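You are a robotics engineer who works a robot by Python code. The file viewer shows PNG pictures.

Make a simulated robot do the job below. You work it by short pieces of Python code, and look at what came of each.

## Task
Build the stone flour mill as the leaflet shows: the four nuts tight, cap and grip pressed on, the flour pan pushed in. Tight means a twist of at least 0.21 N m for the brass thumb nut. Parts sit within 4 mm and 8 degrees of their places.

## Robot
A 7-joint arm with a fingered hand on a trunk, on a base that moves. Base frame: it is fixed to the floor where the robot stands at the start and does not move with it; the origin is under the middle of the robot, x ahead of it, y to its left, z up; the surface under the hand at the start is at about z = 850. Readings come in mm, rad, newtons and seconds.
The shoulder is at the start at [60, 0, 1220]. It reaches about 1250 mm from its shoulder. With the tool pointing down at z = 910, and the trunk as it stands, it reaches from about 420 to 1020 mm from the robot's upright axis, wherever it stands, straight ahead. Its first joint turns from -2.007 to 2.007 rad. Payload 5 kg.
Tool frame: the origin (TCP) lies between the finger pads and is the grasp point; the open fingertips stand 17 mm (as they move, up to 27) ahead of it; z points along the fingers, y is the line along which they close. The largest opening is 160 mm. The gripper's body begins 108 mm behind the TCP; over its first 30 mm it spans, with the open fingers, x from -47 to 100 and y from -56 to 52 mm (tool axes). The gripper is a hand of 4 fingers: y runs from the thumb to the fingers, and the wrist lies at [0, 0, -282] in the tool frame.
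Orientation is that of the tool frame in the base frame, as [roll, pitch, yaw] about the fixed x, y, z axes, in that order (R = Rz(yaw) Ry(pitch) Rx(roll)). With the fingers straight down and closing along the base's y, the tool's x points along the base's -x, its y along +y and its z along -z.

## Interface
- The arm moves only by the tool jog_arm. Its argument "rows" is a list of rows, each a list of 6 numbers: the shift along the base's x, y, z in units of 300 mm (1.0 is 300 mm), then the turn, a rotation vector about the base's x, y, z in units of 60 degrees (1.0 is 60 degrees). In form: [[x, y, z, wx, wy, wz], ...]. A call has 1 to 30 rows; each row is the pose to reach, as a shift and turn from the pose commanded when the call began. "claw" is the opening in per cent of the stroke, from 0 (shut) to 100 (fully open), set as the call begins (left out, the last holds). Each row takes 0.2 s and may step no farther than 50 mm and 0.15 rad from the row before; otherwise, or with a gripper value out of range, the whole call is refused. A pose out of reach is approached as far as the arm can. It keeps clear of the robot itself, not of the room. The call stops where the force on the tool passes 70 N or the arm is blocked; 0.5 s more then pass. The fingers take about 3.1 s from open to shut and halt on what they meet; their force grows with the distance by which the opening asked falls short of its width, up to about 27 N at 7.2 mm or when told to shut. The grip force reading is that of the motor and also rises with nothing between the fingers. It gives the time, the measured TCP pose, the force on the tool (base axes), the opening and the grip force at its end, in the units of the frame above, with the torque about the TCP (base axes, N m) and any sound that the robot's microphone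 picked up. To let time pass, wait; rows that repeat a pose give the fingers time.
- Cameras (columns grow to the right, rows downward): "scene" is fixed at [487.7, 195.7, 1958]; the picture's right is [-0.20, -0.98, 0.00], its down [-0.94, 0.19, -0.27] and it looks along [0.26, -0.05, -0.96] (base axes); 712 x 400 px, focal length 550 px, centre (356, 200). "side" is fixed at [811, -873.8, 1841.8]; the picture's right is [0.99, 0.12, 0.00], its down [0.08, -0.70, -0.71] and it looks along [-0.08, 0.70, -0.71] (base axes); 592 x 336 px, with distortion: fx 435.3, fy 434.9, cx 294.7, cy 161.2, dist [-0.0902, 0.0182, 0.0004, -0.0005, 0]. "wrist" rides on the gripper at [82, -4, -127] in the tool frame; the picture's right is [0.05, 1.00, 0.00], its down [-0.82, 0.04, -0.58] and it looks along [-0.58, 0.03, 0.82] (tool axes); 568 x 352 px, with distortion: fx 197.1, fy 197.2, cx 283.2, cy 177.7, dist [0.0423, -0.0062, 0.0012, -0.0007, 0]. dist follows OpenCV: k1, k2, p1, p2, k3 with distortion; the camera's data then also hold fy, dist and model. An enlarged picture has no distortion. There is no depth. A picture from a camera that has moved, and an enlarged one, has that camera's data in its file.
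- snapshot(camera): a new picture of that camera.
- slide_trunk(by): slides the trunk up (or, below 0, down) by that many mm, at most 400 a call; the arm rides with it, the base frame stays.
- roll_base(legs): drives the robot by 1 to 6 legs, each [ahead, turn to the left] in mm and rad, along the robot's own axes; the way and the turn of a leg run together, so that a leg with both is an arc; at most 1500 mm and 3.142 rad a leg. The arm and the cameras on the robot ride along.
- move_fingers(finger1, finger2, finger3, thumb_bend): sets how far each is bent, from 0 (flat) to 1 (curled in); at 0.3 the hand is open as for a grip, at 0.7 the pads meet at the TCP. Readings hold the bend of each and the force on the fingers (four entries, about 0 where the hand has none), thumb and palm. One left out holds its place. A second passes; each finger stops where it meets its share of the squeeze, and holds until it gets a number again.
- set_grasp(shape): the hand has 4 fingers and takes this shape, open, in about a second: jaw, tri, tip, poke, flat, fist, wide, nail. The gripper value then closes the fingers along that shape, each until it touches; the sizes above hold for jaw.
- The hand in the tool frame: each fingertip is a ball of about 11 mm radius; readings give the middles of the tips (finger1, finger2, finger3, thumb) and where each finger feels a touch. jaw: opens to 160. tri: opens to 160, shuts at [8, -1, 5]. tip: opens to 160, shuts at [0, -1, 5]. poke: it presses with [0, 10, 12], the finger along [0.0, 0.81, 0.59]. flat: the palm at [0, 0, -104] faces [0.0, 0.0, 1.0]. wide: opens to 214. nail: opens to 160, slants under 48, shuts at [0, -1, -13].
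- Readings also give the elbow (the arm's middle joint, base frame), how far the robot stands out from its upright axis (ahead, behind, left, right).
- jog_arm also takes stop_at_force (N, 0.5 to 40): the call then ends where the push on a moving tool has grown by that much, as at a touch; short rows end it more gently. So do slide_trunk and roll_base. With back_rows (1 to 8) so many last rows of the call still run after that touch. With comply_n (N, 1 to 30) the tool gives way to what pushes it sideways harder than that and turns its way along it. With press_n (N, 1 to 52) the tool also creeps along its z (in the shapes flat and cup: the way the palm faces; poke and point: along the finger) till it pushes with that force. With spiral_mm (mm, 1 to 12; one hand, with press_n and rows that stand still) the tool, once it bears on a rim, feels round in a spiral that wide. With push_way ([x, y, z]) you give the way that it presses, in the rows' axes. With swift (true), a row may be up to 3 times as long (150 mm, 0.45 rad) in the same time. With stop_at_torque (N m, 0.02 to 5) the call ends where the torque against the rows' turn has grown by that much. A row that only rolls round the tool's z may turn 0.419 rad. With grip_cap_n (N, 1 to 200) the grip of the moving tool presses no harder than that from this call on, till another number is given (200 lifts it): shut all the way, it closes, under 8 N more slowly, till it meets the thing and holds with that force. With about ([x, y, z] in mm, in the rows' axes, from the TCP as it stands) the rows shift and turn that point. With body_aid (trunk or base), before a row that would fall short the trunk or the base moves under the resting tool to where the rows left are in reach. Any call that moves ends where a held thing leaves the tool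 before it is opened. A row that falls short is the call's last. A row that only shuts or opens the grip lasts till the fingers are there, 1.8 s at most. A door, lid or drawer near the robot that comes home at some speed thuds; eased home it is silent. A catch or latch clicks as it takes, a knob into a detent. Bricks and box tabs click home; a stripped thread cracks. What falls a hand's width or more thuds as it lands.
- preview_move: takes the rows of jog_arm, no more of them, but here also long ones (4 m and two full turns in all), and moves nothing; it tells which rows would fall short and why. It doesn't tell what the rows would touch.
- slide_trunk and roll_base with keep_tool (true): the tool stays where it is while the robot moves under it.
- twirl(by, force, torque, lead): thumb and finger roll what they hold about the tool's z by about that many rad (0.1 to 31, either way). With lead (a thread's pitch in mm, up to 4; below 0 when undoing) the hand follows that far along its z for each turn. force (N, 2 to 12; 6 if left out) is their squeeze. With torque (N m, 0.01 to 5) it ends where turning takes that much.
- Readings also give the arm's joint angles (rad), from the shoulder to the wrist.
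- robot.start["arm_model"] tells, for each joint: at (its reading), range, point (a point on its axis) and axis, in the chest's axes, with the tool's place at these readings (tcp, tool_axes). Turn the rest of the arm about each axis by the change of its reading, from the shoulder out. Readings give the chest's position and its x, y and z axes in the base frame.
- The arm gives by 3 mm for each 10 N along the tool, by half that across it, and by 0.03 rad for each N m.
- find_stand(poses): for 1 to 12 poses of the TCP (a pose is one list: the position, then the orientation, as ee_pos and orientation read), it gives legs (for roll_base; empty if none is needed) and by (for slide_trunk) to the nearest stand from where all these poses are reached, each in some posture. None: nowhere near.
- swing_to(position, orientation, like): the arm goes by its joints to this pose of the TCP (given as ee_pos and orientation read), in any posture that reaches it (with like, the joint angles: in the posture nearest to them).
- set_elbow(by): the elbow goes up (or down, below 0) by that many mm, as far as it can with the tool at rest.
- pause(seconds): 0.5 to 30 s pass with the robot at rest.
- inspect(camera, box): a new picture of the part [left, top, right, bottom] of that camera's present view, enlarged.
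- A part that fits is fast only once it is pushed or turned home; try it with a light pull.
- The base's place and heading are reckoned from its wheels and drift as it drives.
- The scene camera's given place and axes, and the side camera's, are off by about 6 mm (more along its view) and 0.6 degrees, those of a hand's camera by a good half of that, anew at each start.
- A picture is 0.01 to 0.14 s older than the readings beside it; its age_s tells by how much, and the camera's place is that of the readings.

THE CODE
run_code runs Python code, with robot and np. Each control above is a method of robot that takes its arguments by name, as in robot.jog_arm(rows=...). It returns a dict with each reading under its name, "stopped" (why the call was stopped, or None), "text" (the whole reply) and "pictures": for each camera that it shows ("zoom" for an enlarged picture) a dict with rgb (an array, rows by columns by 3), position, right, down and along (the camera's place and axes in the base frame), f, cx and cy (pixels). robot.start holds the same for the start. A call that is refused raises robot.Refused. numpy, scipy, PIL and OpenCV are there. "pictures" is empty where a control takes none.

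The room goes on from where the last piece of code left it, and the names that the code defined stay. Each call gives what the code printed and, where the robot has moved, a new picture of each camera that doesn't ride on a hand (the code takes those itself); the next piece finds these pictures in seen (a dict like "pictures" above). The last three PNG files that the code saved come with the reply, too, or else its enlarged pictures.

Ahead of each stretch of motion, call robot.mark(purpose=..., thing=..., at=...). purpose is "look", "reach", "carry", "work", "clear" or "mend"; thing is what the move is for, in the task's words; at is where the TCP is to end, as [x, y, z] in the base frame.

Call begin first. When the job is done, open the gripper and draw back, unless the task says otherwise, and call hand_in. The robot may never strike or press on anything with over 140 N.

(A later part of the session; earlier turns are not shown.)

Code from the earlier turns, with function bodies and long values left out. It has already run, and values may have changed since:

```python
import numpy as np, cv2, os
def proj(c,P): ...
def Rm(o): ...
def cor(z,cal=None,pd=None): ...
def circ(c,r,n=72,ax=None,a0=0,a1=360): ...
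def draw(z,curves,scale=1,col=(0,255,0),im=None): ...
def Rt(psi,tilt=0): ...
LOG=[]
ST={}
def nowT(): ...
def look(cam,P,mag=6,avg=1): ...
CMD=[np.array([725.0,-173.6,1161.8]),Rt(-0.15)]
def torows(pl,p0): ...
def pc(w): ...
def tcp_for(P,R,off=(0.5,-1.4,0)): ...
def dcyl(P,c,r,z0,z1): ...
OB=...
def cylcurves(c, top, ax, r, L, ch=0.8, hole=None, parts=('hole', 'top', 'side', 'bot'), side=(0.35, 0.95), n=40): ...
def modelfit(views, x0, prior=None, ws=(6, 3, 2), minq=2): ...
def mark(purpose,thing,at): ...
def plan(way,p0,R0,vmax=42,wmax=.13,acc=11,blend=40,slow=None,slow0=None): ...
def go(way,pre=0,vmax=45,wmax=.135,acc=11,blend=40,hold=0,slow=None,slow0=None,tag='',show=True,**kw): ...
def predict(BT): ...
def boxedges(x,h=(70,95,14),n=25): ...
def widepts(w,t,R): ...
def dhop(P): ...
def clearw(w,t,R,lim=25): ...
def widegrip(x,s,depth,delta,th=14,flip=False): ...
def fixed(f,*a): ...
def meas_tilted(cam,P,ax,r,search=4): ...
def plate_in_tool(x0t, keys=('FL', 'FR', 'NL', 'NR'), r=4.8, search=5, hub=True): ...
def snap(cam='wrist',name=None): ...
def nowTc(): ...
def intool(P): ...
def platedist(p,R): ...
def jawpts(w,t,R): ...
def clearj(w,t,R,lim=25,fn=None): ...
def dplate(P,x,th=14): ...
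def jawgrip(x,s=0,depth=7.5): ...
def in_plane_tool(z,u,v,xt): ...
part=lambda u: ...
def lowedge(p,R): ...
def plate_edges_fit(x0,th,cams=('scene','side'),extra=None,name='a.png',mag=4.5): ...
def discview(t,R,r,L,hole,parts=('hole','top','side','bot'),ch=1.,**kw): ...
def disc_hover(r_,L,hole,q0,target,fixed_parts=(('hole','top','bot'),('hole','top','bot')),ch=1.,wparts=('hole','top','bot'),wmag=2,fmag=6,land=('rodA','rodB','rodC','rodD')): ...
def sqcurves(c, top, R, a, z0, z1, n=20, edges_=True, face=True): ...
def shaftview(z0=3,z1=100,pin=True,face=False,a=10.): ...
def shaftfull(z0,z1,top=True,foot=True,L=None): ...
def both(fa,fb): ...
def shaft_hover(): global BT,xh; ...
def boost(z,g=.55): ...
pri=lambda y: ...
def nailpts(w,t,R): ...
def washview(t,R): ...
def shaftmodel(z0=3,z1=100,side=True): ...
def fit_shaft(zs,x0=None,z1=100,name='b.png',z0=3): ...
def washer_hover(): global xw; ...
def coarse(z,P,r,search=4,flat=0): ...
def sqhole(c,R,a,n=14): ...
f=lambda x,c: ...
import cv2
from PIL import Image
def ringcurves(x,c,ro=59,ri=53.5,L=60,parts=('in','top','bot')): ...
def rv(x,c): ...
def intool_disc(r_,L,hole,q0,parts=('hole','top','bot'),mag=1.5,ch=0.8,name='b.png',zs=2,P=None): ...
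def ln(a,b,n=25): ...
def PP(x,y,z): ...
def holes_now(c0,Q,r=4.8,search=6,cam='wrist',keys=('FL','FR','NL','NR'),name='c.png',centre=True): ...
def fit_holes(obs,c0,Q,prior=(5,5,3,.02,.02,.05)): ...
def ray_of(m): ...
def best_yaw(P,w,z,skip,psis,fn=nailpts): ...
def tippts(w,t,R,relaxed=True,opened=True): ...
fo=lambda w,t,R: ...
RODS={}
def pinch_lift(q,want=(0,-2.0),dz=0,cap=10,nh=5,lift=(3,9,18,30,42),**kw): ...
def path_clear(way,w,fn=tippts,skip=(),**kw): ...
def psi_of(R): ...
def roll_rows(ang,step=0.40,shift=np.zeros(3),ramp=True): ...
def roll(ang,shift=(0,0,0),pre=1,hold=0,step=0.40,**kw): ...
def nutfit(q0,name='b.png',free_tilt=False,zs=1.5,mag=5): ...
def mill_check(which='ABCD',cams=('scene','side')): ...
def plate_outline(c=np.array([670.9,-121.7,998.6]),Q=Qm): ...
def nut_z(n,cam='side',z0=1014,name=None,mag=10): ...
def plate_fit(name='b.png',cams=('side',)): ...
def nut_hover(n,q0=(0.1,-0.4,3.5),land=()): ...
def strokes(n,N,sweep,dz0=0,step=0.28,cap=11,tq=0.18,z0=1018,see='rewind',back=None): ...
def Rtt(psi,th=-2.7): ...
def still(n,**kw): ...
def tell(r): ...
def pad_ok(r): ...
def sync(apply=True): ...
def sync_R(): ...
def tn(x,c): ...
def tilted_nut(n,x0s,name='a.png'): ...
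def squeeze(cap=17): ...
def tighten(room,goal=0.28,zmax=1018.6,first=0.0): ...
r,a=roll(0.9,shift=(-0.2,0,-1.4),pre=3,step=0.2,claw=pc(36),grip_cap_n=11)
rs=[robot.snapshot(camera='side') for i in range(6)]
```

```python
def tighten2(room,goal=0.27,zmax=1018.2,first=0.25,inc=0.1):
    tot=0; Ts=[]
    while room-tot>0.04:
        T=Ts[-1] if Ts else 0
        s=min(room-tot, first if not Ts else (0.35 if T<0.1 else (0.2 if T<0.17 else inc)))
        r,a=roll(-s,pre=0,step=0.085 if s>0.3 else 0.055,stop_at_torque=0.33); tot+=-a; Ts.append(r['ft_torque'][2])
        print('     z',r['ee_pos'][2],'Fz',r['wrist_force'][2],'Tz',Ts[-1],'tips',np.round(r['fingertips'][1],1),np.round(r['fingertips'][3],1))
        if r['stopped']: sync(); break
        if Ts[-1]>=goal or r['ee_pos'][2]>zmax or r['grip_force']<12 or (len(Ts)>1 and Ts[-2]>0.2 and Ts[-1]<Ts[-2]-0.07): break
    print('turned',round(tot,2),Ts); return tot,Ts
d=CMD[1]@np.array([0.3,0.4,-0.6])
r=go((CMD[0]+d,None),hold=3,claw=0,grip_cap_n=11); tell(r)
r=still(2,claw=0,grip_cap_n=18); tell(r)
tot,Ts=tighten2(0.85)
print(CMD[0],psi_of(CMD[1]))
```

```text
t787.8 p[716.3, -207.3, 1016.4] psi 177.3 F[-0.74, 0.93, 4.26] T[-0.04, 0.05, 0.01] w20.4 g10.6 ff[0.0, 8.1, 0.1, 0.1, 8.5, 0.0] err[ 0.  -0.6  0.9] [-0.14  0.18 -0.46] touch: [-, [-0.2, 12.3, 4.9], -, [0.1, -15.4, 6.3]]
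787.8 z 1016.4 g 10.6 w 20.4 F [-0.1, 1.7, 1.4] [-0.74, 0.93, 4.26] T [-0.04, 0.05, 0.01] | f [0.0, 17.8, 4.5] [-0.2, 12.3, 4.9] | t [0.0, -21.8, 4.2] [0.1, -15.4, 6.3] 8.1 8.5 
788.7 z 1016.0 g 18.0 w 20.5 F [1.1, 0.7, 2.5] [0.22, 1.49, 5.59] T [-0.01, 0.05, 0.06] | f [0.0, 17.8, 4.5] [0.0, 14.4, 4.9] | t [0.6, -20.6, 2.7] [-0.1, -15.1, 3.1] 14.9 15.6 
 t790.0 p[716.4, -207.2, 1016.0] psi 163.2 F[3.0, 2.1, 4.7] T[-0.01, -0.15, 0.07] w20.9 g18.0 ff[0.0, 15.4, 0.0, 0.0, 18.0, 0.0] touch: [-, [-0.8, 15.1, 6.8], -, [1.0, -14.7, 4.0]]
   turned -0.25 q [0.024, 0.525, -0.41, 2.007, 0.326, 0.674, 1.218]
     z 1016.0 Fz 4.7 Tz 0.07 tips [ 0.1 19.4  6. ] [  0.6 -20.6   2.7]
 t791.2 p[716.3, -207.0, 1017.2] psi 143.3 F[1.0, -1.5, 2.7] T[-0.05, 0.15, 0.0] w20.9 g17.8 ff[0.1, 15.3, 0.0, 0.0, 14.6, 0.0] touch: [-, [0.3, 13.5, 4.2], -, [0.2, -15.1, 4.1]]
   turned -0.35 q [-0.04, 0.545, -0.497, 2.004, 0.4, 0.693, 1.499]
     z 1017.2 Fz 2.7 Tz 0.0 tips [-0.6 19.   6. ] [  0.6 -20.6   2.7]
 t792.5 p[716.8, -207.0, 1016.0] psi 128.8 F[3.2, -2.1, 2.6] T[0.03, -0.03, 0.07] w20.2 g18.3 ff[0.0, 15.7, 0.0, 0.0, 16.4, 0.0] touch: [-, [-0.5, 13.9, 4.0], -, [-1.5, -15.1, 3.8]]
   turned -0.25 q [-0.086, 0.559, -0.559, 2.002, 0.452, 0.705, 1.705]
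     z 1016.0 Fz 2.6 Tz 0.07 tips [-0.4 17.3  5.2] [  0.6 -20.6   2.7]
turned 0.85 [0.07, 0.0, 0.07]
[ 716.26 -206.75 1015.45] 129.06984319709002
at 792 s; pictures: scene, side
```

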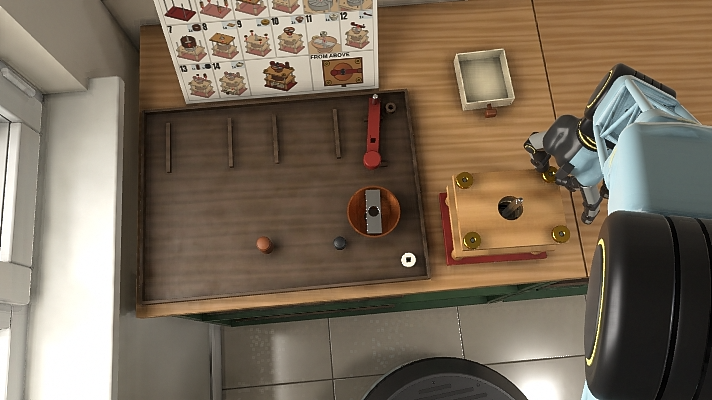

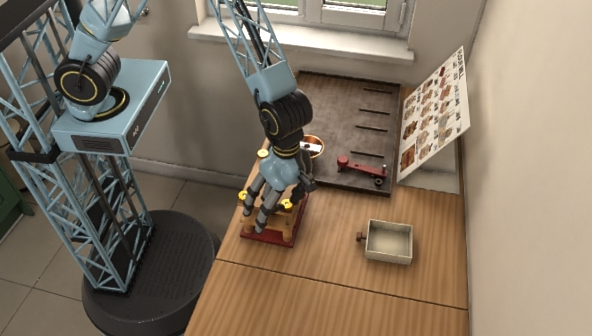

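```python
print(len(LOG), type(LOG[0]))
try:
    for n in 'CD': nut_z(n,z0=1013.5)
except Exception as e: print(e)
def short(r):
    ft=r.get('fingertips'); 
    return '%.1f xy(%.0f,%.0f) z%.1f psi%.0f g%.1f w%.1f d%.1f Fz%.1f Fxy%.1f Tz%.2f'%(r['clock'],r['ee_pos'][0],r['ee_pos'][1],r['ee_pos'][2],psi_of(Rm(r['orientation'])),r['grip_force'],r['grip_width'],ft[1][1]-ft[3][1],r['wrist_force'][2],np.hypot(*r['wrist_force'][:2]),r['ft_torque'][2])
rows=[r for r in LOG if isinstance(r,dict) and r.get('grip_force',0)>4 and r['ee_pos'][2]<1023 and r['ee_pos'][2]>1010 and r['clock']>450]
print(len(rows))
for r in rows[-130:]: print(short(r))
```

```text
269 <class 'dict'>
nut C top z 1013.30 [-0.01 -0.  ] e 0.70 116
nut D top z 1013.87 [0. 0.] e 0.59 104
82
454.6 xy(736,-51) z1017.5 psi-147 g11.3 w25.0 d48.5 Fz0.4 Fxy3.6 Tz0.03
462.9 xy(736,-50) z1018.3 psi-147 g10.6 w24.7 d47.1 Fz0.4 Fxy3.2 Tz0.00
471.4 xy(736,-52) z1017.3 psi-148 g11.2 w25.5 d48.6 Fz0.4 Fxy2.4 Tz0.05
479.6 xy(736,-52) z1016.9 psi-147 g10.8 w24.8 d46.9 Fz-0.3 Fxy2.2 Tz0.02
488.3 xy(736,-51) z1018.1 psi-148 g11.2 w25.4 d46.5 Fz0.3 Fxy2.5 Tz0.05
499.2 xy(736,-51) z1018.1 psi-124 g17.7 w24.8 d46.2 Fz-1.0 Fxy2.0 Tz0.09
519.7 xy(737,-49) z1017.6 psi-62 g15.9 w22.2 d40.2 Fz0.1 Fxy2.9 Tz0.01
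525.6 xy(736,-52) z1019.0 psi-139 g5.3 w22.0 d41.8 Fz5.6 Fxy1.2 Tz0.10
531.9 xy(737,-51) z1017.4 psi-155 g5.1 w25.0 d39.8 Fz7.5 Fxy0.2 Tz-0.05
536.4 xy(737,-51) z1018.7 psi-155 g9.1 w25.1 d47.3 Fz0.2 Fxy1.1 Tz-0.03
537.2 xy(737,-51) z1018.8 psi-155 g13.0 w25.2 d45.8 Fz0.7 Fxy1.2 Tz-0.06
537.7 xy(737,-51) z1019.0 psi-156 g17.1 w24.8 d44.4 Fz1.3 Fxy0.9 Tz-0.05
545.1 xy(736,-51) z1017.9 psi-155 g6.4 w21.8 d41.0 Fz1.3 Fxy1.8 Tz0.00
549.5 xy(736,-51) z1017.8 psi-143 g8.7 w20.9 d41.0 Fz1.4 Fxy0.4 Tz-0.03
550.1 xy(738,-52) z1017.6 psi-143 g13.0 w20.1 d41.2 Fz-0.6 Fxy0.3 Tz-0.01
550.6 xy(738,-52) z1017.8 psi-143 g16.3 w19.7 d40.5 Fz-0.2 Fxy0.6 Tz-0.04
551.1 xy(738,-52) z1018.1 psi-143 g19.9 w19.3 d40.5 Fz2.1 Fxy1.1 Tz-0.02
571.6 xy(628,-37) z1021.3 psi105 g9.5 w25.2 d47.1 Fz-0.1 Fxy1.0 Tz-0.02
574.5 xy(627,-37) z1019.9 psi-56 g10.3 w25.1 d47.1 Fz0.5 Fxy1.3 Tz0.02
581.1 xy(627,-37) z1016.5 psi-56 g11.2 w26.7 d46.8 Fz0.3 Fxy2.2 Tz0.01
588.4 xy(628,-36) z1017.1 psi-56 g11.9 w25.4 d49.2 Fz-0.4 Fxy1.2 Tz0.01
595.9 xy(628,-36) z1017.9 psi-56 g11.1 w25.4 d47.3 Fz1.0 Fxy1.8 Tz0.05
603.5 xy(627,-36) z1017.0 psi-56 g10.8 w25.3 d46.8 Fz0.0 Fxy1.8 Tz0.05
611.1 xy(627,-37) z1017.8 psi-56 g10.6 w25.2 d47.6 Fz0.3 Fxy1.7 Tz0.05
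619.4 xy(627,-37) z1017.5 psi-56 g10.7 w24.2 d44.0 Fz-0.1 Fxy2.8 Tz0.05
627.2 xy(626,-37) z1018.3 psi-56 g10.8 w25.1 d46.8 Fz-0.2 Fxy1.0 Tz0.04
635.1 xy(628,-37) z1019.6 psi-56 g10.8 w24.4 d47.5 Fz-0.4 Fxy0.6 Tz0.04
641.0 xy(627,-37) z1017.1 psi93 g11.1 w25.0 d46.9 Fz0.0 Fxy0.5 Tz-0.01
641.6 xy(627,-37) z1017.0 psi93 g16.5 w24.8 d46.4 Fz0.1 Fxy1.0 Tz0.02
643.3 xy(628,-37) z1017.2 psi65 g16.8 w24.8 d46.4 Fz0.3 Fxy1.9 Tz0.00
645.4 xy(628,-37) z1017.2 psi36 g17.4 w24.7 d46.4 Fz0.6 Fxy1.0 Tz0.00
647.1 xy(628,-37) z1017.1 psi8 g17.2 w24.7 d46.4 Fz-0.5 Fxy1.0 Tz0.04
648.8 xy(628,-37) z1016.9 psi-21 g17.0 w24.6 d46.4 Fz1.0 Fxy1.9 Tz0.07
650.5 xy(628,-37) z1016.9 psi-50 g17.2 w24.6 d46.4 Fz0.5 Fxy1.3 Tz0.21
651.3 xy(628,-37) z1017.1 psi-56 g16.3 w24.6 d46.3 Fz0.4 Fxy3.9 Tz0.26
652.3 xy(628,-37) z1016.7 psi-63 g17.0 w24.6 d45.9 Fz3.2 Fxy2.5 Tz0.23
655.8 xy(627,-37) z1017.0 psi-23 g10.3 w20.9 d42.3 Fz0.2 Fxy1.7 Tz0.02
656.5 xy(627,-37) z1016.9 psi-23 g16.3 w21.2 d41.5 Fz1.3 Fxy1.0 Tz-0.02
657.4 xy(627,-37) z1017.0 psi-30 g17.1 w21.2 d41.5 Fz0.7 Fxy1.3 Tz0.17
658.1 xy(628,-37) z1017.1 psi-36 g17.0 w21.0 d41.5 Fz2.5 Fxy0.9 Tz0.25
659.0 xy(628,-37) z1017.0 psi-43 g16.9 w21.1 d41.5 Fz3.3 Fxy0.4 Tz0.31
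681.1 xy(714,-210) z1020.3 psi-126 g5.6 w23.5 d47.1 Fz-0.4 Fxy1.1 Tz-0.02
683.0 xy(715,-209) z1020.2 psi-126 g6.7 w23.5 d46.4 Fz0.5 Fxy3.3 Tz-0.01
686.8 xy(715,-205) z1019.2 psi-43 g10.2 w25.2 d46.6 Fz-0.1 Fxy1.3 Tz0.01
690.4 xy(715,-205) z1016.7 psi125 g8.4 w25.3 d48.7 Fz0.4 Fxy1.2 Tz0.01
698.9 xy(716,-205) z1017.9 psi125 g11.3 w24.7 d47.7 Fz0.0 Fxy0.9 Tz0.04
707.5 xy(716,-205) z1018.0 psi125 g10.9 w23.6 d43.7 Fz0.4 Fxy2.0 Tz0.03
716.3 xy(716,-205) z1017.8 psi125 g11.0 w24.6 d46.8 Fz-0.3 Fxy0.7 Tz0.05
725.1 xy(715,-206) z1017.5 psi125 g11.0 w25.9 d47.4 Fz0.4 Fxy1.2 Tz0.03
733.6 xy(716,-205) z1018.8 psi124 g11.0 w26.0 d48.2 Fz1.2 Fxy2.4 Tz0.01
742.0 xy(715,-205) z1018.5 psi124 g11.0 w24.6 d47.1 Fz0.1 Fxy3.0 Tz0.02
746.7 xy(716,-206) z1017.6 psi-43 g11.4 w27.1 d46.8 Fz-0.1 Fxy1.2 Tz-0.02
747.6 xy(716,-207) z1017.7 psi-43 g17.0 w25.8 d46.8 Fz0.0 Fxy1.4 Tz-0.01
750.0 xy(716,-207) z1018.0 psi-123 g16.7 w25.0 d46.3 Fz2.1 Fxy2.8 Tz0.05
751.4 xy(716,-206) z1017.9 psi-146 g17.5 w24.9 d46.3 Fz2.1 Fxy0.8 Tz0.13
752.4 xy(716,-206) z1018.1 psi-158 g16.5 w24.8 d46.3 Fz1.1 Fxy1.8 Tz0.15
753.5 xy(716,-206) z1018.2 psi-169 g17.2 w24.8 d46.3 Fz1.2 Fxy0.4 Tz0.09
754.6 xy(716,-206) z1018.0 psi179 g17.2 w24.8 d46.3 Fz3.2 Fxy0.8 Tz0.17
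755.5 xy(716,-206) z1018.0 psi172 g17.5 w24.8 d46.3 Fz3.3 Fxy0.9 Tz0.14
756.6 xy(716,-207) z1017.7 psi161 g16.2 w24.8 d46.3 Fz0.6 Fxy1.1 Tz0.18
757.4 xy(716,-207) z1017.6 psi154 g17.7 w24.8 d46.3 Fz3.8 Fxy0.5 Tz0.20
758.3 xy(716,-207) z1018.1 psi147 g16.6 w24.7 d46.3 Fz3.4 Fxy0.7 Tz0.21
759.3 xy(716,-207) z1018.2 psi140 g17.2 w24.7 d46.3 Fz4.2 Fxy2.1 Tz0.18
760.1 xy(716,-207) z1018.1 psi133 g17.3 w24.7 d46.3 Fz5.4 Fxy0.8 Tz0.21
761.0 xy(716,-207) z1019.1 psi127 g16.7 w24.7 d46.3 Fz5.2 Fxy0.6 Tz0.20
766.6 xy(716,-207) z1018.6 psi-171 g10.9 w25.8 d47.7 Fz0.1 Fxy0.6 Tz0.06
767.4 xy(716,-207) z1019.0 psi-171 g16.7 w25.3 d46.2 Fz1.3 Fxy0.2 Tz0.06
768.9 xy(716,-206) z1022.6 psi167 g5.1 w24.5 d39.4 Fz15.0 Fxy0.9 Tz0.09
774.9 xy(717,-206) z1015.7 psi-162 g11.2 w19.8 d39.9 Fz2.2 Fxy1.5 Tz0.02
775.5 xy(717,-206) z1015.6 psi-162 g16.9 w19.1 d38.8 Fz2.5 Fxy0.5 Tz0.07
776.9 xy(717,-206) z1015.7 psi175 g16.8 w19.0 d39.7 Fz2.6 Fxy0.9 Tz0.24
777.8 xy(717,-206) z1015.8 psi168 g17.1 w19.0 d39.7 Fz3.6 Fxy1.3 Tz0.26
778.5 xy(719,-207) z1017.1 psi162 g16.9 w19.1 d39.7 Fz3.5 Fxy5.7 Tz0.10
779.5 xy(717,-206) z1016.9 psi150 g17.4 w19.1 d39.7 Fz3.6 Fxy1.8 Tz0.12
780.5 xy(716,-205) z1016.2 psi139 g16.7 w19.1 d39.7 Fz5.3 Fxy0.8 Tz0.24
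781.4 xy(716,-206) z1016.5 psi132 g16.7 w18.8 d39.7 Fz4.6 Fxy1.3 Tz0.25
782.8 xy(716,-209) z1022.4 psi126 g17.3 w17.1 d32.3 Fz12.2 Fxy5.1 Tz0.05
787.8 xy(716,-207) z1016.4 psi177 g10.6 w20.4 d39.6 Fz1.4 Fxy1.7 Tz0.01
788.7 xy(716,-207) z1016.0 psi177 g18.0 w20.5 d38.4 Fz2.5 Fxy1.3 Tz0.06
790.0 xy(716,-207) z1016.0 psi163 g18.0 w20.9 d40.0 Fz4.7 Fxy3.7 Tz0.07
791.2 xy(716,-207) z1017.2 psi143 g17.8 w20.9 d39.6 Fz2.7 Fxy1.8 Tz0.00
792.5 xy(717,-207) z1016.0 psi129 g18.3 w20.2 d37.9 Fz2.6 Fxy3.8 Tz0.07
at 792 s; pictures: 1718_zoom.png, 1719_zoom.png, 1720_zoom.png
```

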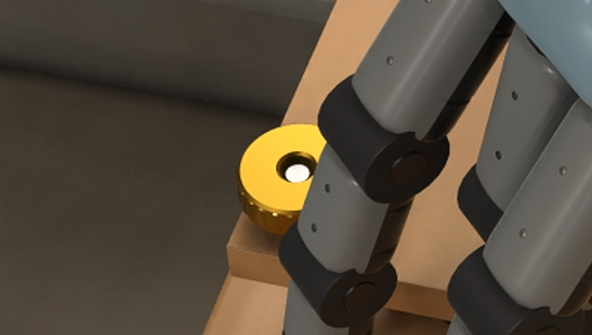

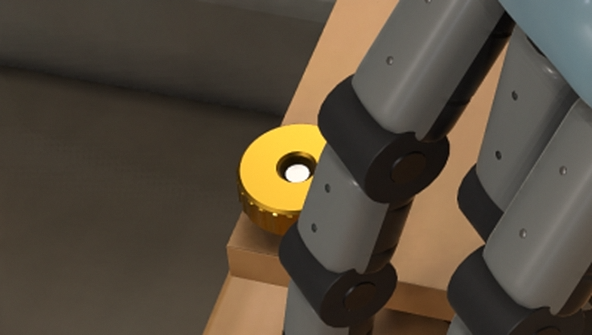

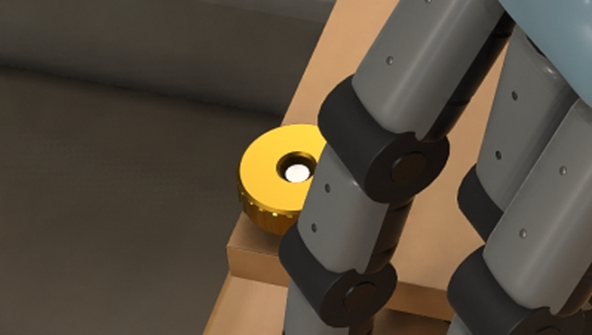

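```python
OB['nutC']=fixed(dcyl,RODS['C'][:2],15.3,998,1013.5)
RD=Rt(-143); pD=tcp_for([*RODS['D'][:2],1016.4],RD,off=(0.4,-0.5,0))
p0=CMD[0].copy()
way=[(p0+[0,0,34],None),(pD+[0,0,36],RD),(pD,None)]
path_clear(way,44,fn=tippts,skip=('rodC','rodD'),blend=14,slow=(12,6))
for psi in range(-135,-320,-15): print(psi,{k:v for k,v in clearj(24,pD+[0,0,0.8],Rt(psi),fn=tippts).items() if k not in('rodD','nutD','mill')})
pl=plan(way,CMD[0],CMD[1],blend=14,slow=(12,6))
print(robot.preview_move(rows=[list(map(float,x)) for x in torows(pl,CMD[0])])['text'])
```

```text
18 {'mill': (1.5, 1, [606.0, -193.0, 1016.0]), 'nutD': (5.6, 1, [606.0, -193.0, 1016.0]), 'nutC': (5.8, 1, [716.0, -207.0, 1027.0]), 'shaft': (10.9, 0, [661.0, -200.0, 1051.0])}
-135 {'rodC': (22.6, 12), 'nutC': (11.3, 12)}
-150 {}
-165 {}
-180 {}
-195 {}
-210 {'shaft': (18.1, 0)}
-225 {'shaft': (14.4, 0)}
-240 {'shaft': (21.4, 0)}
-255 {}
-270 {}
-285 {}
-300 {}
-315 {}
every row is in reach
fingertips at the last pose, as now bent (base frame): [[686.0, -250.0, 1013.0], [617.0, -207.0, 1012.0], [638.0, -286.0, 1013.0], [594.0, -176.0, 1014.0]]
at 792 s; pictures: scene, side
```

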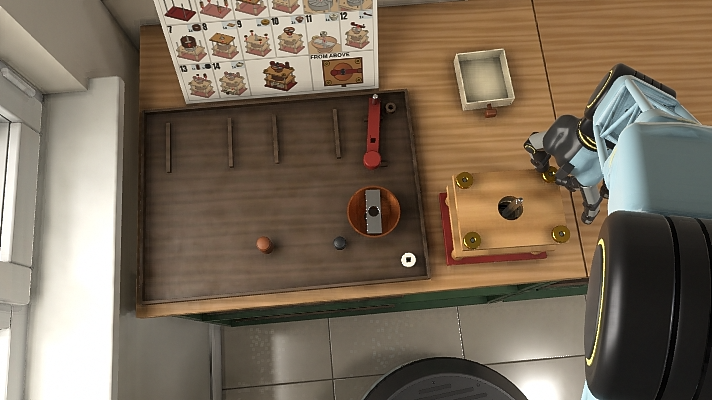

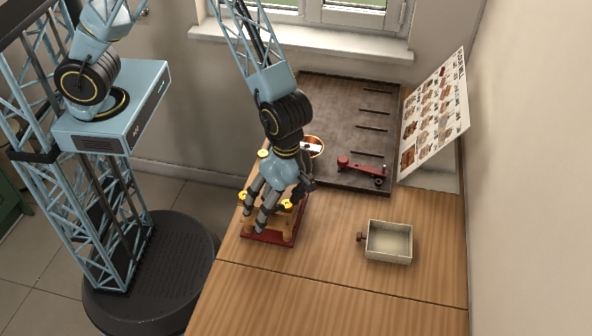

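```python
mark('reach','fourth nut (near right)',pD)
mid=(p0+pD)/2+[0,-12,36]
way=[(p0+[0,0,30],None),(mid,Rt(-187)),(pD+[0,0,34],RD),(pD+[0,0,0.4],None)]
path_clear(way,44,fn=tippts,skip=('rodC','rodD'),blend=[14,40,14],slow=(12,6))
r=go(way,pre=2,blend=[14,40,14],slow=(12,6),hold=1,claw=pc(42),grip_cap_n=11); tell(r)
x=nutfit([0.4,-0.5,4.0])
```

```text
18 {'mill': (1.8, 1, [606.0, -193.0, 1017.0]), 'nutD': (5.6, 1, [606.0, -193.0, 1017.0]), 'nutC': (5.8, 1, [716.0, -207.0, 1027.0]), 'shaft': (21.1, 0, [661.0, -211.0, 1052.0])}
 t799.3 p[606.7, -192.3, 1017.1] psi -143.4 F[0.6, 0.4, -0.4] T[0.0, -0.01, -0.02] w44.4 g0.0 ff[0.1, 0.1, 0.0, 0.1, 0.0, 0.1] err[0.4 0.4 0.3] [-0.52  0.26 -0.39] 
799.3 z 1017.1 g 0.0 w 44.4 F [0.6, 0.4, -0.4] None T [0.0, -0.01, -0.02] | f [-0.4, 32.0, 6.2] None | t [-0.3, -33.6, 4.3] None 0.1 0.0 
nut in tool [ 0.81 -0.08  4.  ] [0. 0.] e 0.65 161 world [ 606.4  -191.92 1013.35]
at 799 s; pictures: scene, side, b.png
```

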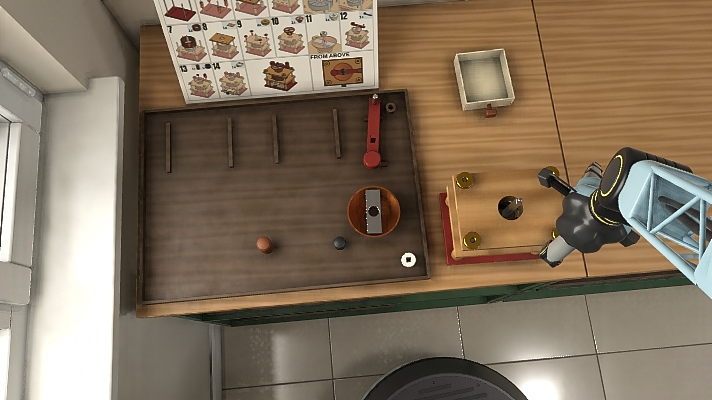

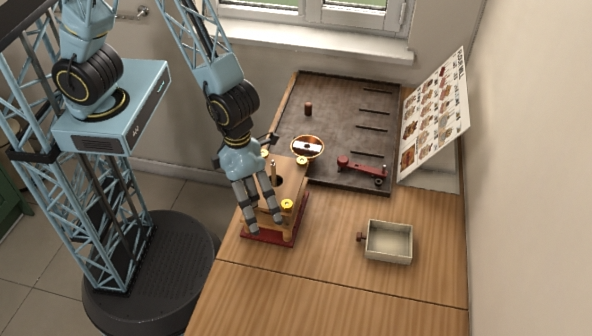

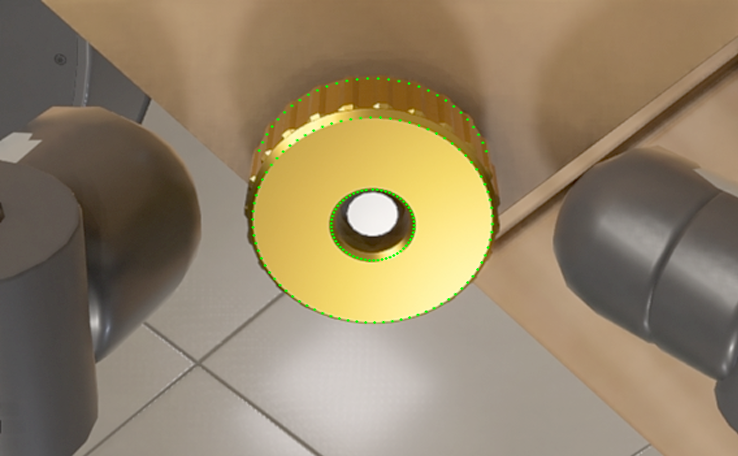

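```python
mark('work','fourth nut (tighten)',pD)
d=CMD[1]@np.array([0.5,0.3,0.95])
r=go((CMD[0]+d,None),hold=3,claw=0,grip_cap_n=11); tell(r)
r=still(2,claw=0,grip_cap_n=17); tell(r); print(pad_ok(r))
def tighten3(room,goal=0.29,zmax=1018.6):
    tot=0; Ts=[]
    while room-tot>0.04:
        T=Ts[-1] if Ts else 0
        s=min(room-tot, 0.6 if T<0.08 else (0.3 if T<0.17 else 0.14))
        r,a=roll(-s,pre=0,step=0.12 if s>0.35 else 0.07,stop_at_torque=0.30); tot+=-a; Ts.append(r['ft_torque'][2])
        print('     z',r['ee_pos'][2],'Fz',r['wrist_force'][2],'Tz',Ts[-1],'tips',np.round(r['fingertips'][1],1),np.round(r['fingertips'][3],1))
        if r['stopped']: sync(); break
        if Ts[-1]>=goal or r['ee_pos'][2]>zmax or r['grip_force']<12 or (len(Ts)>1 and Ts[-2]>0.2 and Ts[-1]<Ts[-2]-0.09): break
    print('turned',round(tot,2),Ts); return tot,Ts
tot,Ts=tighten3(2.85)
print(CMD[0],psi_of(CMD[1]))
```

```text
t800.6 p[606.7, -192.4, 1016.7] psi -143.4 F[-0.48, -0.2, 1.11] T[0.03, 0.02, 0.02] w20.1 g6.6 ff[0.2, 0.1, 0.1, 0.0, 0.1, 0.1] err[-0.2  0.3  0.9] [-0.49  0.21 -0.39] 
800.6 z 1016.7 g 6.6 w 20.1 F [-0.1, 1.0, 0.5] [-0.48, -0.2, 1.11] T [0.03, 0.02, 0.02] | f [0.7, 21.0, 7.3] None | t [-0.5, -25.1, 5.1] None 0.1 0.1 
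801.5 z 1016.7 g 11.0 w 18.8 F [-1.4, 0.2, 0.9] [-0.79, 0.11, 3.23] T [-0.04, 0.04, 0.03] | f [-0.8, 19.1, 6.0] [0.3, 14.6, 5.7] | t [0.2, -20.8, 4.7] [0.5, -15.3, 5.1] 6.5 7.9 
False
 t802.9 p[605.7, -191.8, 1016.5] psi -177.8 F[-4.6, 1.1, 1.8] T[0.01, 0.03, 0.03] w18.5 g17.2 ff[0.0, 14.5, 0.0, 0.0, 15.7, 0.0] touch: [-, [-0.8, 13.2, 5.7], -, [1.1, -15.3, 5.4]]
   turned -0.60 q [0.061, 0.372, -0.4, 2.269, 0.271, 0.55, 0.864]
     z 1016.5 Fz 1.8 Tz 0.03 tips [-0.4 18.6  6.4] [  0.4 -21.    3.6]
 t804.3 p[606.8, -192.1, 1015.6] psi 148.1 F[-0.3, 0.6, 1.5] T[0.01, 0.0, 0.04] w19.5 g16.6 ff[0.0, 15.5, 0.1, 0.0, 15.9, 0.0] touch: [-, [-0.6, 14.7, 4.3], -, [-0.3, -15.4, 4.7]]
   turned -0.60 q [-0.063, 0.398, -0.545, 2.267, 0.382, 0.571, 1.354]
     z 1015.6 Fz 1.5 Tz 0.04 tips [-0.2 17.8  4.8] [  0.4 -21.    3.6]
 t805.7 p[605.4, -193.0, 1017.4] psi 113.3 F[1.0, -0.7, 1.2] T[0.0, -0.02, 0.01] w19.6 g17.4 ff[0.1, 15.7, 0.1, 0.0, 15.7, 0.0] touch: [-, [0.1, 14.2, 6.3], -, [-0.2, -14.6, 5.0]]
   turned -0.60 q [-0.185, 0.433, -0.695, 2.265, 0.503, 0.604, 1.843]
     z 1017.4 Fz 1.2 Tz 0.01 tips [-0.2 17.6  6.3] [  0.2 -20.7   2.6]
 t807.0 p[606.2, -192.5, 1016.2] psi 79.0 F[-0.8, -1.1, 1.1] T[0.0, -0.01, 0.13] w19.6 g17.1 ff[0.0, 16.8, 0.0, 0.0, 15.8, 0.0] touch: [-, [-0.1, 13.9, 6.9], -, [1.2, -15.1, 5.1]]
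   turned -0.60 q [-0.305, 0.483, -0.843, 2.269, 0.628, 0.642, 2.325]
     z 1016.2 Fz 1.1 Tz 0.13 tips [-0.3 18.4  6.3] [  0.2 -20.7   2.6]
 t808.2 p[606.4, -192.2, 1016.3] psi 62.3 F[-3.1, -0.2, 1.5] T[-0.01, -0.01, 0.2] w19.4 g17.1 ff[0.1, 18.0, 0.0, 0.1, 15.3, 0.0] touch: [-, [-1.6, 15.4, 6.1], -, [1.8, -14.2, 4.4]]
   turned -0.30 q [-0.361, 0.511, -0.913, 2.272, 0.693, 0.661, 2.562]
     z 1016.3 Fz 1.5 Tz 0.2 tips [-0.3 18.4  6.3] [  0.2 -20.7   2.6]
 t809.0 p[606.5, -192.2, 1016.4] psi 54.3 F[-3.4, 0.5, 1.5] T[0.01, 0.04, 0.27] w19.3 g16.6 ff[0.1, 18.2, 0.0, 0.0, 15.5, 0.1] touch: [-, [-0.9, 15.2, 5.8], -, [1.0, -14.8, 4.7]]
   turned -0.14 q [-0.389, 0.532, -0.949, 2.269, 0.717, 0.682, 2.679]
     z 1016.4 Fz 1.5 Tz 0.27 tips [-0.3 18.4  6.3] [  0.2 -20.7   2.6]
turned 2.84 [0.03, 0.04, 0.01, 0.13, 0.2, 0.27]
[ 606.9  -192.66 1015.85] 54.279986182846194
at 809 s; pictures: scene, side
```

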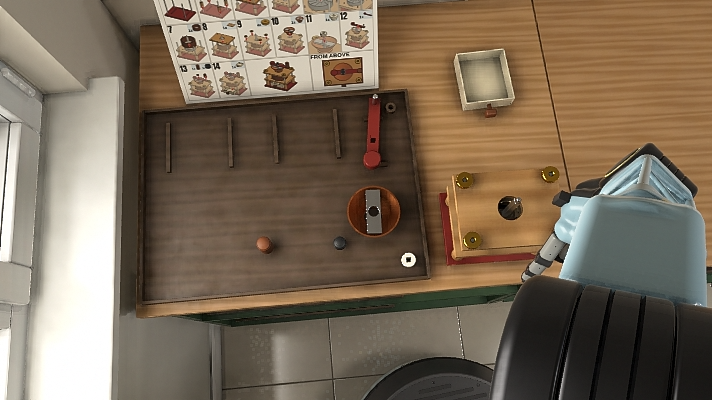

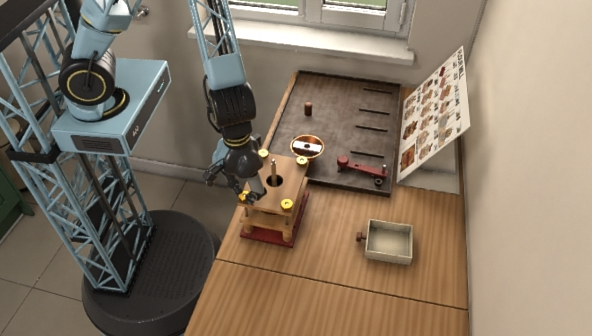

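```python
print(ST["joints allow a turn about the tool's z of"])
r,a=roll(-0.09,pre=0,step=0.05,stop_at_torque=0.30); tell(r)
if r['stopped']: sync()
for n in 'ABC':
    for k in range(2): nut_z(n,z0=1013.4)
```

```text
[0.698, -6.283]
 t809.9 p[606.3, -193.4, 1016.9] psi 49.3 F[-2.0, -0.2, 2.3] T[-0.05, -0.03, 0.19] w19.3 g16.9 ff[0.0, 17.8, 0.0, 0.1, 15.2, 0.1] touch: [-, [-1.2, 14.0, 5.9], -, [-0.6, -14.6, 6.5]]
   turned -0.09 q [-0.403, 0.539, -0.969, 2.271, 0.738, 0.688, 2.745]
809.9 z 1016.9 g 16.9 w 19.3 F [-2.0, -0.2, 2.3] None T [-0.05, -0.03, 0.19] | f [-0.3, 18.4, 6.3] [-1.2, 14.0, 5.9] | t [0.2, -20.7, 2.6] [-0.6, -14.6, 6.5] 17.8 15.2 
nut A top z 1013.32 [-0. -0.] e 0.49 121
nut A top z 1013.31 [-0. -0.] e 0.49 124
nut B top z 1013.32 [-0.  0.] e 0.51 138
nut B top z 1013.33 [-0.  0.] e 0.51 138
nut C top z 1013.42 [-0.01  0.  ] e 0.75 137
nut C top z 1013.41 [-0.01  0.  ] e 0.75 137
at 810 s; pictures: scene, side, 1753_zoom.png, 1754_zoom.png, 1755_zoom.png
```

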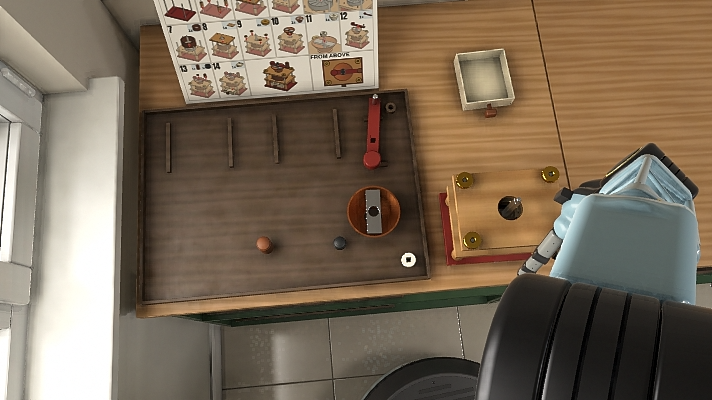

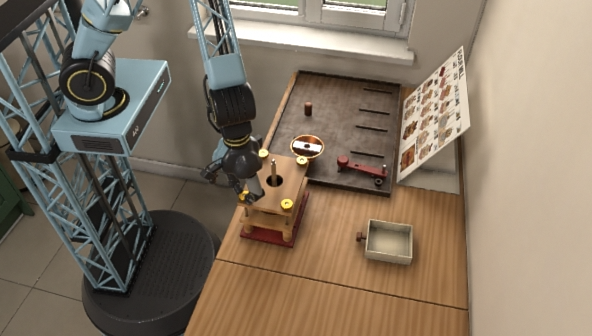

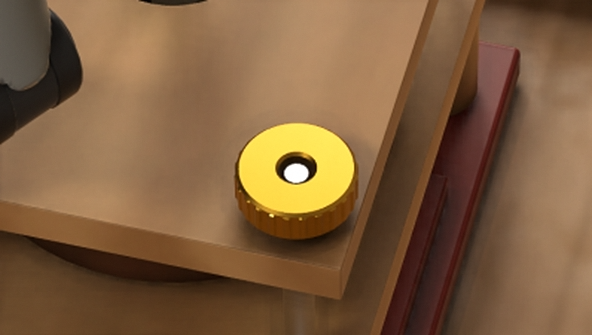

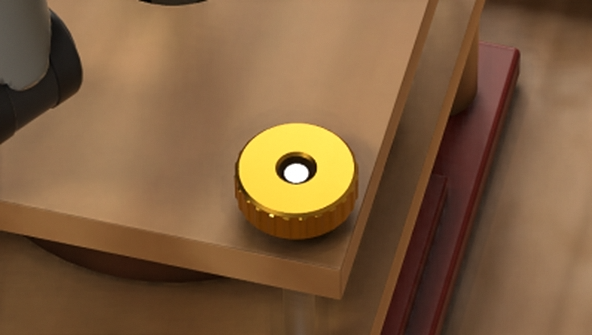

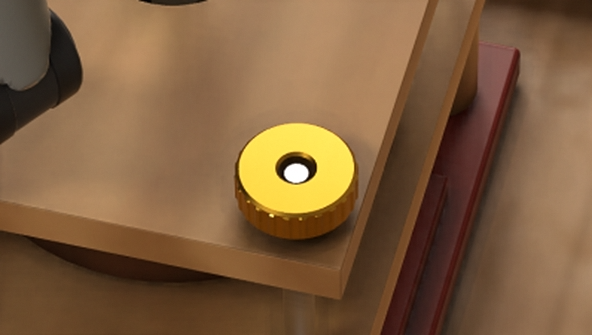

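```python
def knurl(name=None,q0=(0.5,-0.5,3.3),N=24,show=False):
    t,R=nowTc(); q0=np.array(q0,float)
    z=look('wrist',t+R@q0,6,avg=2); c=cor(z); zb=boost(z,0.6)
    def curves(x,c_=None):
        top=t+R@x[:3]; ax=np.array([0,0,-1.])
        return cylcurves(c,top,ax,15.05,9.6,ch=0.6,hole=(5.0,0.0),parts=('hole','bot'),n=60)+[circ(top,14.45,n=80,ax=ax)]
    best=None
    for dx in (-1.5,0,1.5):
        for dy in (-1.5,0,1.5):
            try: x,e,k=modelfit([(zb,curves)],[q0[0]+dx,q0[1]+dy,q0[2]],lambda y:np.r_[(y[2]-q0[2])/1.5],ws=(10,6,3,2))
            except Exception: continue
            if best is None or k/(0.25+e)>best[0]: best=(k/(0.25+e),x)
    x=best[1]; top=t+R@x
    a0=np.arctan2(R[1,0],R[0,0]); an=a0+np.radians(np.linspace(-55,55,441))
    g=z['rgb'].astype(float).sum(2)
    from scipy.ndimage import map_coordinates, gaussian_filter1d
    strips=[]
    for dz in np.linspace(-1.5,9,43):
        rr=15 if dz>0.8 else 15-(0.8-dz)
        P=top+np.c_[rr*np.cos(an),rr*np.sin(an),-np.full_like(an,max(dz,0))]
        uv=np.array([proj(c,p) for p in P]) if np.ndim(proj(c,P))<2 else np.array(proj(c,P))
        if uv.shape[0]==2: uv=uv.T
        strips.append(map_coordinates(g,[uv[:,1],uv[:,0]],order=1))
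    S=np.array(strips)
    out=[]
    for rows in (slice(6,12),slice(16,38)):
        pr=S[rows].mean(0); pr=pr/gaussian_filter1d(pr,45)-1; w=np.hanning(len(pr))
        amp={n:np.sum(pr*w*np.exp(-1j*n*an))/w.sum()*2 for n in range(14,40)}
        nb=max(amp,key=lambda n:abs(amp[n]))
        out.append((nb,round(abs(amp[N]),3),round(float(-np.degrees(np.angle(amp[N]))/N%(360/N)),2)))
    print('nut in tool',np.round(x,2),'psi %.1f'%psi_of(R),'knurl',out)
    if name:
        im=np.clip(S/S.max()*255*1.2,0,255).astype(np.uint8)
        A=cv2.cvtColor(cv2.resize(im,(z['rgb'].shape[1],170)),cv2.COLOR_GRAY2RGB)
        Image.fromarray(np.vstack([draw(zb,curves(x)),A])).save(name)
    return x,out
x,o=knurl('b.png')
```

```text
nut in tool [-0.11  0.78  2.68] psi 49.1 knurl [(26, np.float64(0.106), 4.72), (22, np.float64(0.051), 7.03)]
at 810 s; pictures: b.png
```

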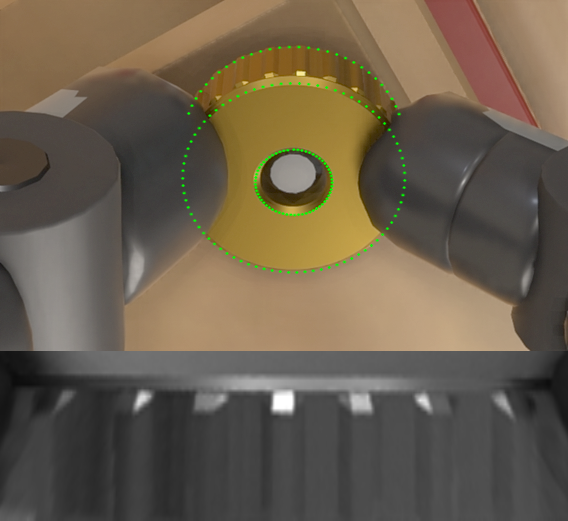

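```python
r,a=roll(0.85,shift=(-0.3,0.3,-1.6),pre=3,step=0.2,claw=pc(37),grip_cap_n=11); tell(r)
x,o=knurl('b.png')
nut_z('D',z0=1013.5,name='a.png')
```

```text
t812.0 p[606.7, -191.5, 1016.0] psi 97.4 F[0.6, -0.6, 4.8] T[0.03, -0.14, -0.01] w36.2 g0.0 ff[0.0, 0.0, 0.0, 0.0, 0.7, 0.0] touch: [-, -, -, [0.6, -34.4, 19.4]]
   turned 0.85 q [-0.25, 0.452, -0.768, 2.274, 0.567, 0.604, 2.065]
812.0 z 1016.0 g 0.0 w 36.2 F [0.6, -0.6, 4.8] None T [0.03, -0.14, -0.01] | f [-0.2, 29.0, 6.6] None | t [-0.2, -30.5, 4.6] [0.6, -34.4, 19.4] 0.0 0.7 
nut in tool [-1.36  0.4   4.26] psi 97.5 knurl [(14, np.float64(0.008), 11.11), (24, np.float64(0.04), 1.66)]
nut D top z 1013.43 [-0. -0.] e 0.71 137
at 812 s; pictures: scene, side, b.png, a.png
```

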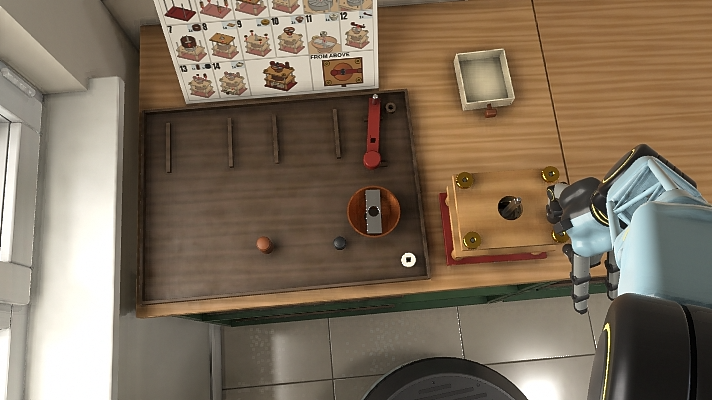

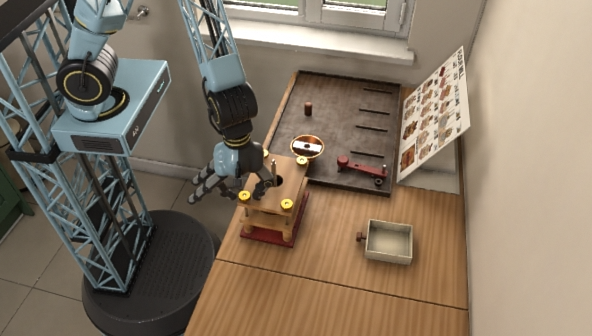

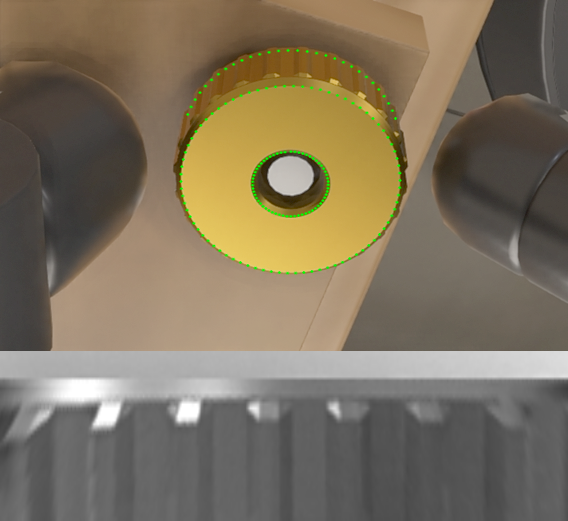

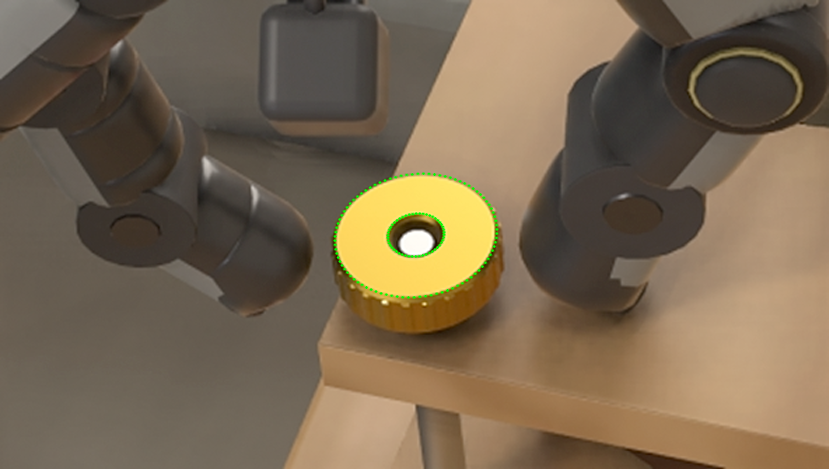

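```python
d=CMD[1]@np.array([-1.1,1.0,1.2])
r=go((CMD[0]+d,None),hold=3,claw=0,grip_cap_n=11); tell(r)
r=still(2,claw=0,grip_cap_n=23); tell(r)
def tighten4(room,goal=0.30,zmax=1018.4,first=0.2,see=False):
    tot=0; Ts=[]
    while room-tot>0.04:
        T=Ts[-1] if Ts else 0
        s=min(room-tot, first if not Ts else (0.3 if T<0.1 else (0.17 if T<0.22 else 0.11)))
        r,a=roll(-s,pre=0,step=0.06,stop_at_torque=0.36); tot+=-a; Ts.append(r['ft_torque'][2])
        print('     z',r['ee_pos'][2],'Fz',r['wrist_force'][2],'Tz',Ts[-1],'tips',np.round(r['fingertips'][1],1),np.round(r['fingertips'][3],1))
        if see: knurl()
        if r['stopped']: sync(); break
        if Ts[-1]>=goal or r['ee_pos'][2]>zmax or r['grip_force']<12 or (len(Ts)>1 and Ts[-2]>0.22 and Ts[-1]<Ts[-2]-0.09): break
    print('turned',round(tot,2),Ts); return tot,Ts
tot,Ts=tighten4(0.85)
print(CMD[0],psi_of(CMD[1]))
x,o=knurl('b.png')
```

```text
t813.3 p[606.4, -191.0, 1017.0] psi 97.4 F[1.47, 0.86, 10.61] T[0.03, 0.09, 0.0] w20.3 g9.6 ff[0.0, 0.4, 0.1, 0.0, 1.7, 0.0] err[0.9 0.4 4. ] [-0.03 -0.21 -0.39] touch: [-, [-0.1, 14.0, 6.2], -, [-0.1, -14.8, 5.7]]
813.3 z 1017.0 g 9.6 w 20.3 F [1.5, -0.3, 0.1] [1.47, 0.86, 10.61] T [0.03, 0.09, 0.0] | f [-0.2, 22.3, 6.3] [-0.1, 14.0, 6.2] | t [-0.2, -22.9, 3.3] [-0.1, -14.8, 5.7] 0.4 1.7 
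814.2 z 1014.9 g 22.5 w 21.6 F [3.3, 3.5, 17.7] [0.78, 1.74, 9.25] T [-0.06, -0.34, 0.13] | f [0.1, 17.8, 5.0] [0.4, 13.6, 5.5] | t [0.2, -20.7, 2.3] [-0.2, -14.8, 4.7] 17.9 15.9 
 t815.4 p[606.1, -192.1, 1015.0] psi 86.1 F[1.7, -1.3, 2.9] T[-0.03, -0.05, 0.08] w20.8 g22.7 ff[0.0, 20.0, 0.0, 0.0, 21.7, 0.1] touch: [-, [0.1, 12.3, 5.7], -, [0.9, -15.8, 4.5]]
   turned -0.20 q [-0.283, 0.468, -0.813, 2.278, 0.613, 0.62, 2.213]
     z 1015.0 Fz 2.9 Tz 0.08 tips [-0.4 16.4  5. ] [  0.2 -20.7   2.3]
 t816.8 p[607.0, -194.6, 1015.9] psi 68.7 F[-2.4, -4.7, 2.7] T[-0.05, 0.02, 0.04] w21.2 g22.9 ff[0.0, 21.5, 0.0, 0.0, 20.7, 0.0] touch: [-, [-0.7, 13.1, 5.7], -, [-0.1, -14.4, 3.8]]
   turned -0.30 q [-0.342, 0.503, -0.888, 2.274, 0.674, 0.649, 2.461]
     z 1015.9 Fz 2.7 Tz 0.04 tips [-0.2 17.9  5.8] [  0.2 -20.8   1.8]
 t818.4 p[600.7, -198.0, 1015.1] psi 51.6 F[-13.4, -18.1, 2.2] T[-0.03, 0.02, 0.01] w18.9 g23.4 ff[0.1, 22.4, 0.0, 0.0, 21.8, 0.1] touch: [-, [-1.6, 12.5, 5.2], -, [-3.9, -13.4, 2.6]]
   turned -0.30 q [-0.384, 0.536, -0.958, 2.279, 0.742, 0.675, 2.69]
     z 1015.1 Fz 2.2 Tz 0.01 tips [ 0.2 14.9  4.8] [  0.  -19.2   1.5]
 t818.8 p[600.4, -197.7, 1015.1] psi 48.7 F[-12.6, -17.8, 3.1] T[-0.1, 0.05, 0.1] w19.0 g23.4 ff[0.1, 25.3, 0.0, 0.0, 21.1, 0.0] touch: [-, [-2.4, 12.6, 4.7], -, [-1.5, -14.3, 3.1]]
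   turned -0.05 q [-0.396, 0.543, -0.972, 2.281, 0.747, 0.677, 2.731]
     z 1015.1 Fz 3.1 Tz 0.1 tips [ 0.2 14.9  4.8] [  0.  -19.2   1.5]
turned 0.85 [0.08, 0.04, 0.01, 0.1]
[ 605.46 -191.4  1013.05] 49.123366026668776
nut in tool [2.16 0.77 2.94] psi 48.7 knurl [(15, np.float64(0.014), 7.37), (14, np.float64(0.015), 0.81)]
at 819 s; pictures: scene, side, b.png
```

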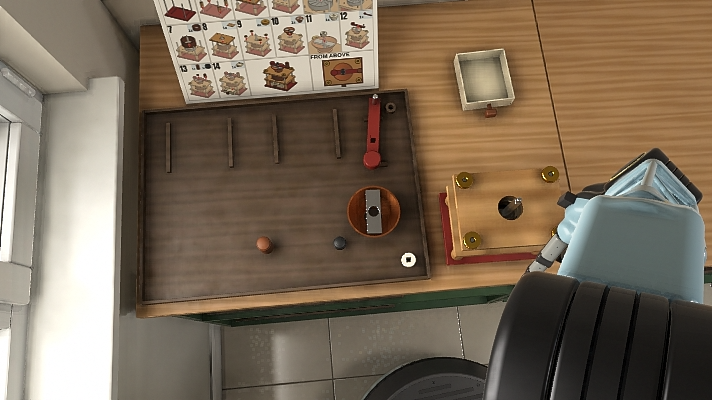

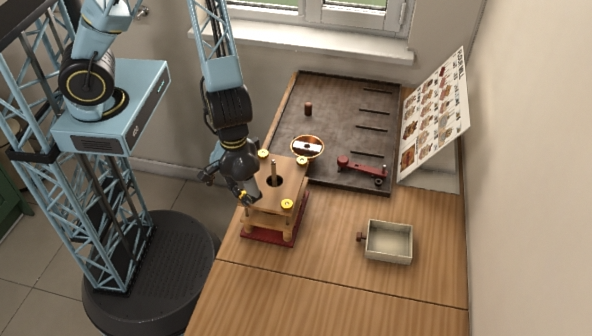

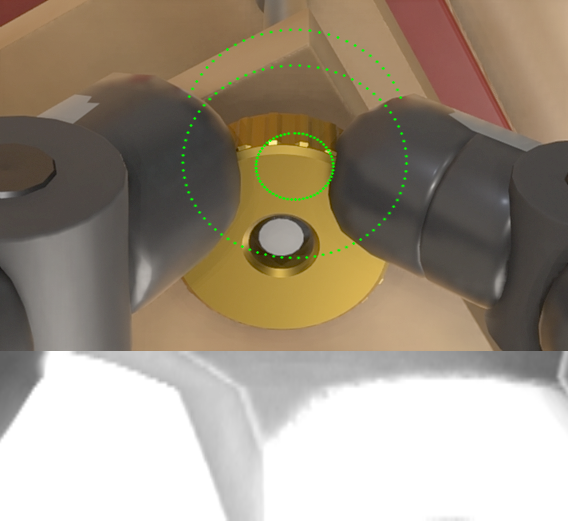

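```python
mark('mend','fourth nut (tips slid off)',[606.3,-192.1,1016.4])
r=go((CMD[0]+[0.7,-0.5,3.3],None),hold=2,claw=pc(39),grip_cap_n=11); tell(r)
r,a=roll(0.85,pre=0,step=0.2); tell(r)
x,o=knurl('b.png')
for n in 'ABCD': nut_z(n,z0=1013.5,name='a.png')
```

```text
t819.9 p[605.8, -192.1, 1016.7] psi 48.8 F[-3.35, -4.5, 1.01] T[0.01, 0.0, -0.03] w40.2 g0.0 ff[0.0, 0.1, 0.0, 0.0, 0.0, 0.0] err[-0.4 -0.2  0.4] [ 0.36 -0.19 -0.33] 
819.9 z 1016.7 g 0.0 w 40.2 F [1.0, 0.0, -0.2] [-3.35, -4.5, 1.01] T [0.01, 0.0, -0.03] | f [-0.4, 28.5, 4.8] None | t [-0.4, -31.8, 3.1] None 0.1 0.0 
 t821.4 p[605.6, -191.4, 1016.2] psi 97.6 F[-0.3, 0.2, 0.6] T[0.0, -0.01, -0.01] w39.7 g0.0 ff[0.1, 0.0, 0.0, 0.0, 0.0, 0.1] 
   turned 0.85 q [-0.257, 0.457, -0.775, 2.271, 0.564, 0.614, 2.063]
821.4 z 1016.2 g 0.0 w 39.7 F [-0.3, 0.2, 0.6] None T [0.0, -0.01, -0.01] | f [0.3, 29.2, 6.2] None | t [-0.3, -31.9, 3.9] None 0.0 0.0 
nut in tool [-1.21  0.13  4.23] psi 97.6 knurl [(14, np.float64(0.003), 4.89), (24, np.float64(0.047), 9.06)]
nut A top z 1013.78 [0.21 0.  ] e 0.27 54
nut B top z 1013.79 [0.27 0.  ] e 0.52 138
nut C top z 1013.88 [0.12 0.  ] e 0.75 134
nut D top z 1013.95 [0.27 0.  ] e 0.78 140
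at 821 s; pictures: scene, side, b.png, a.png
```

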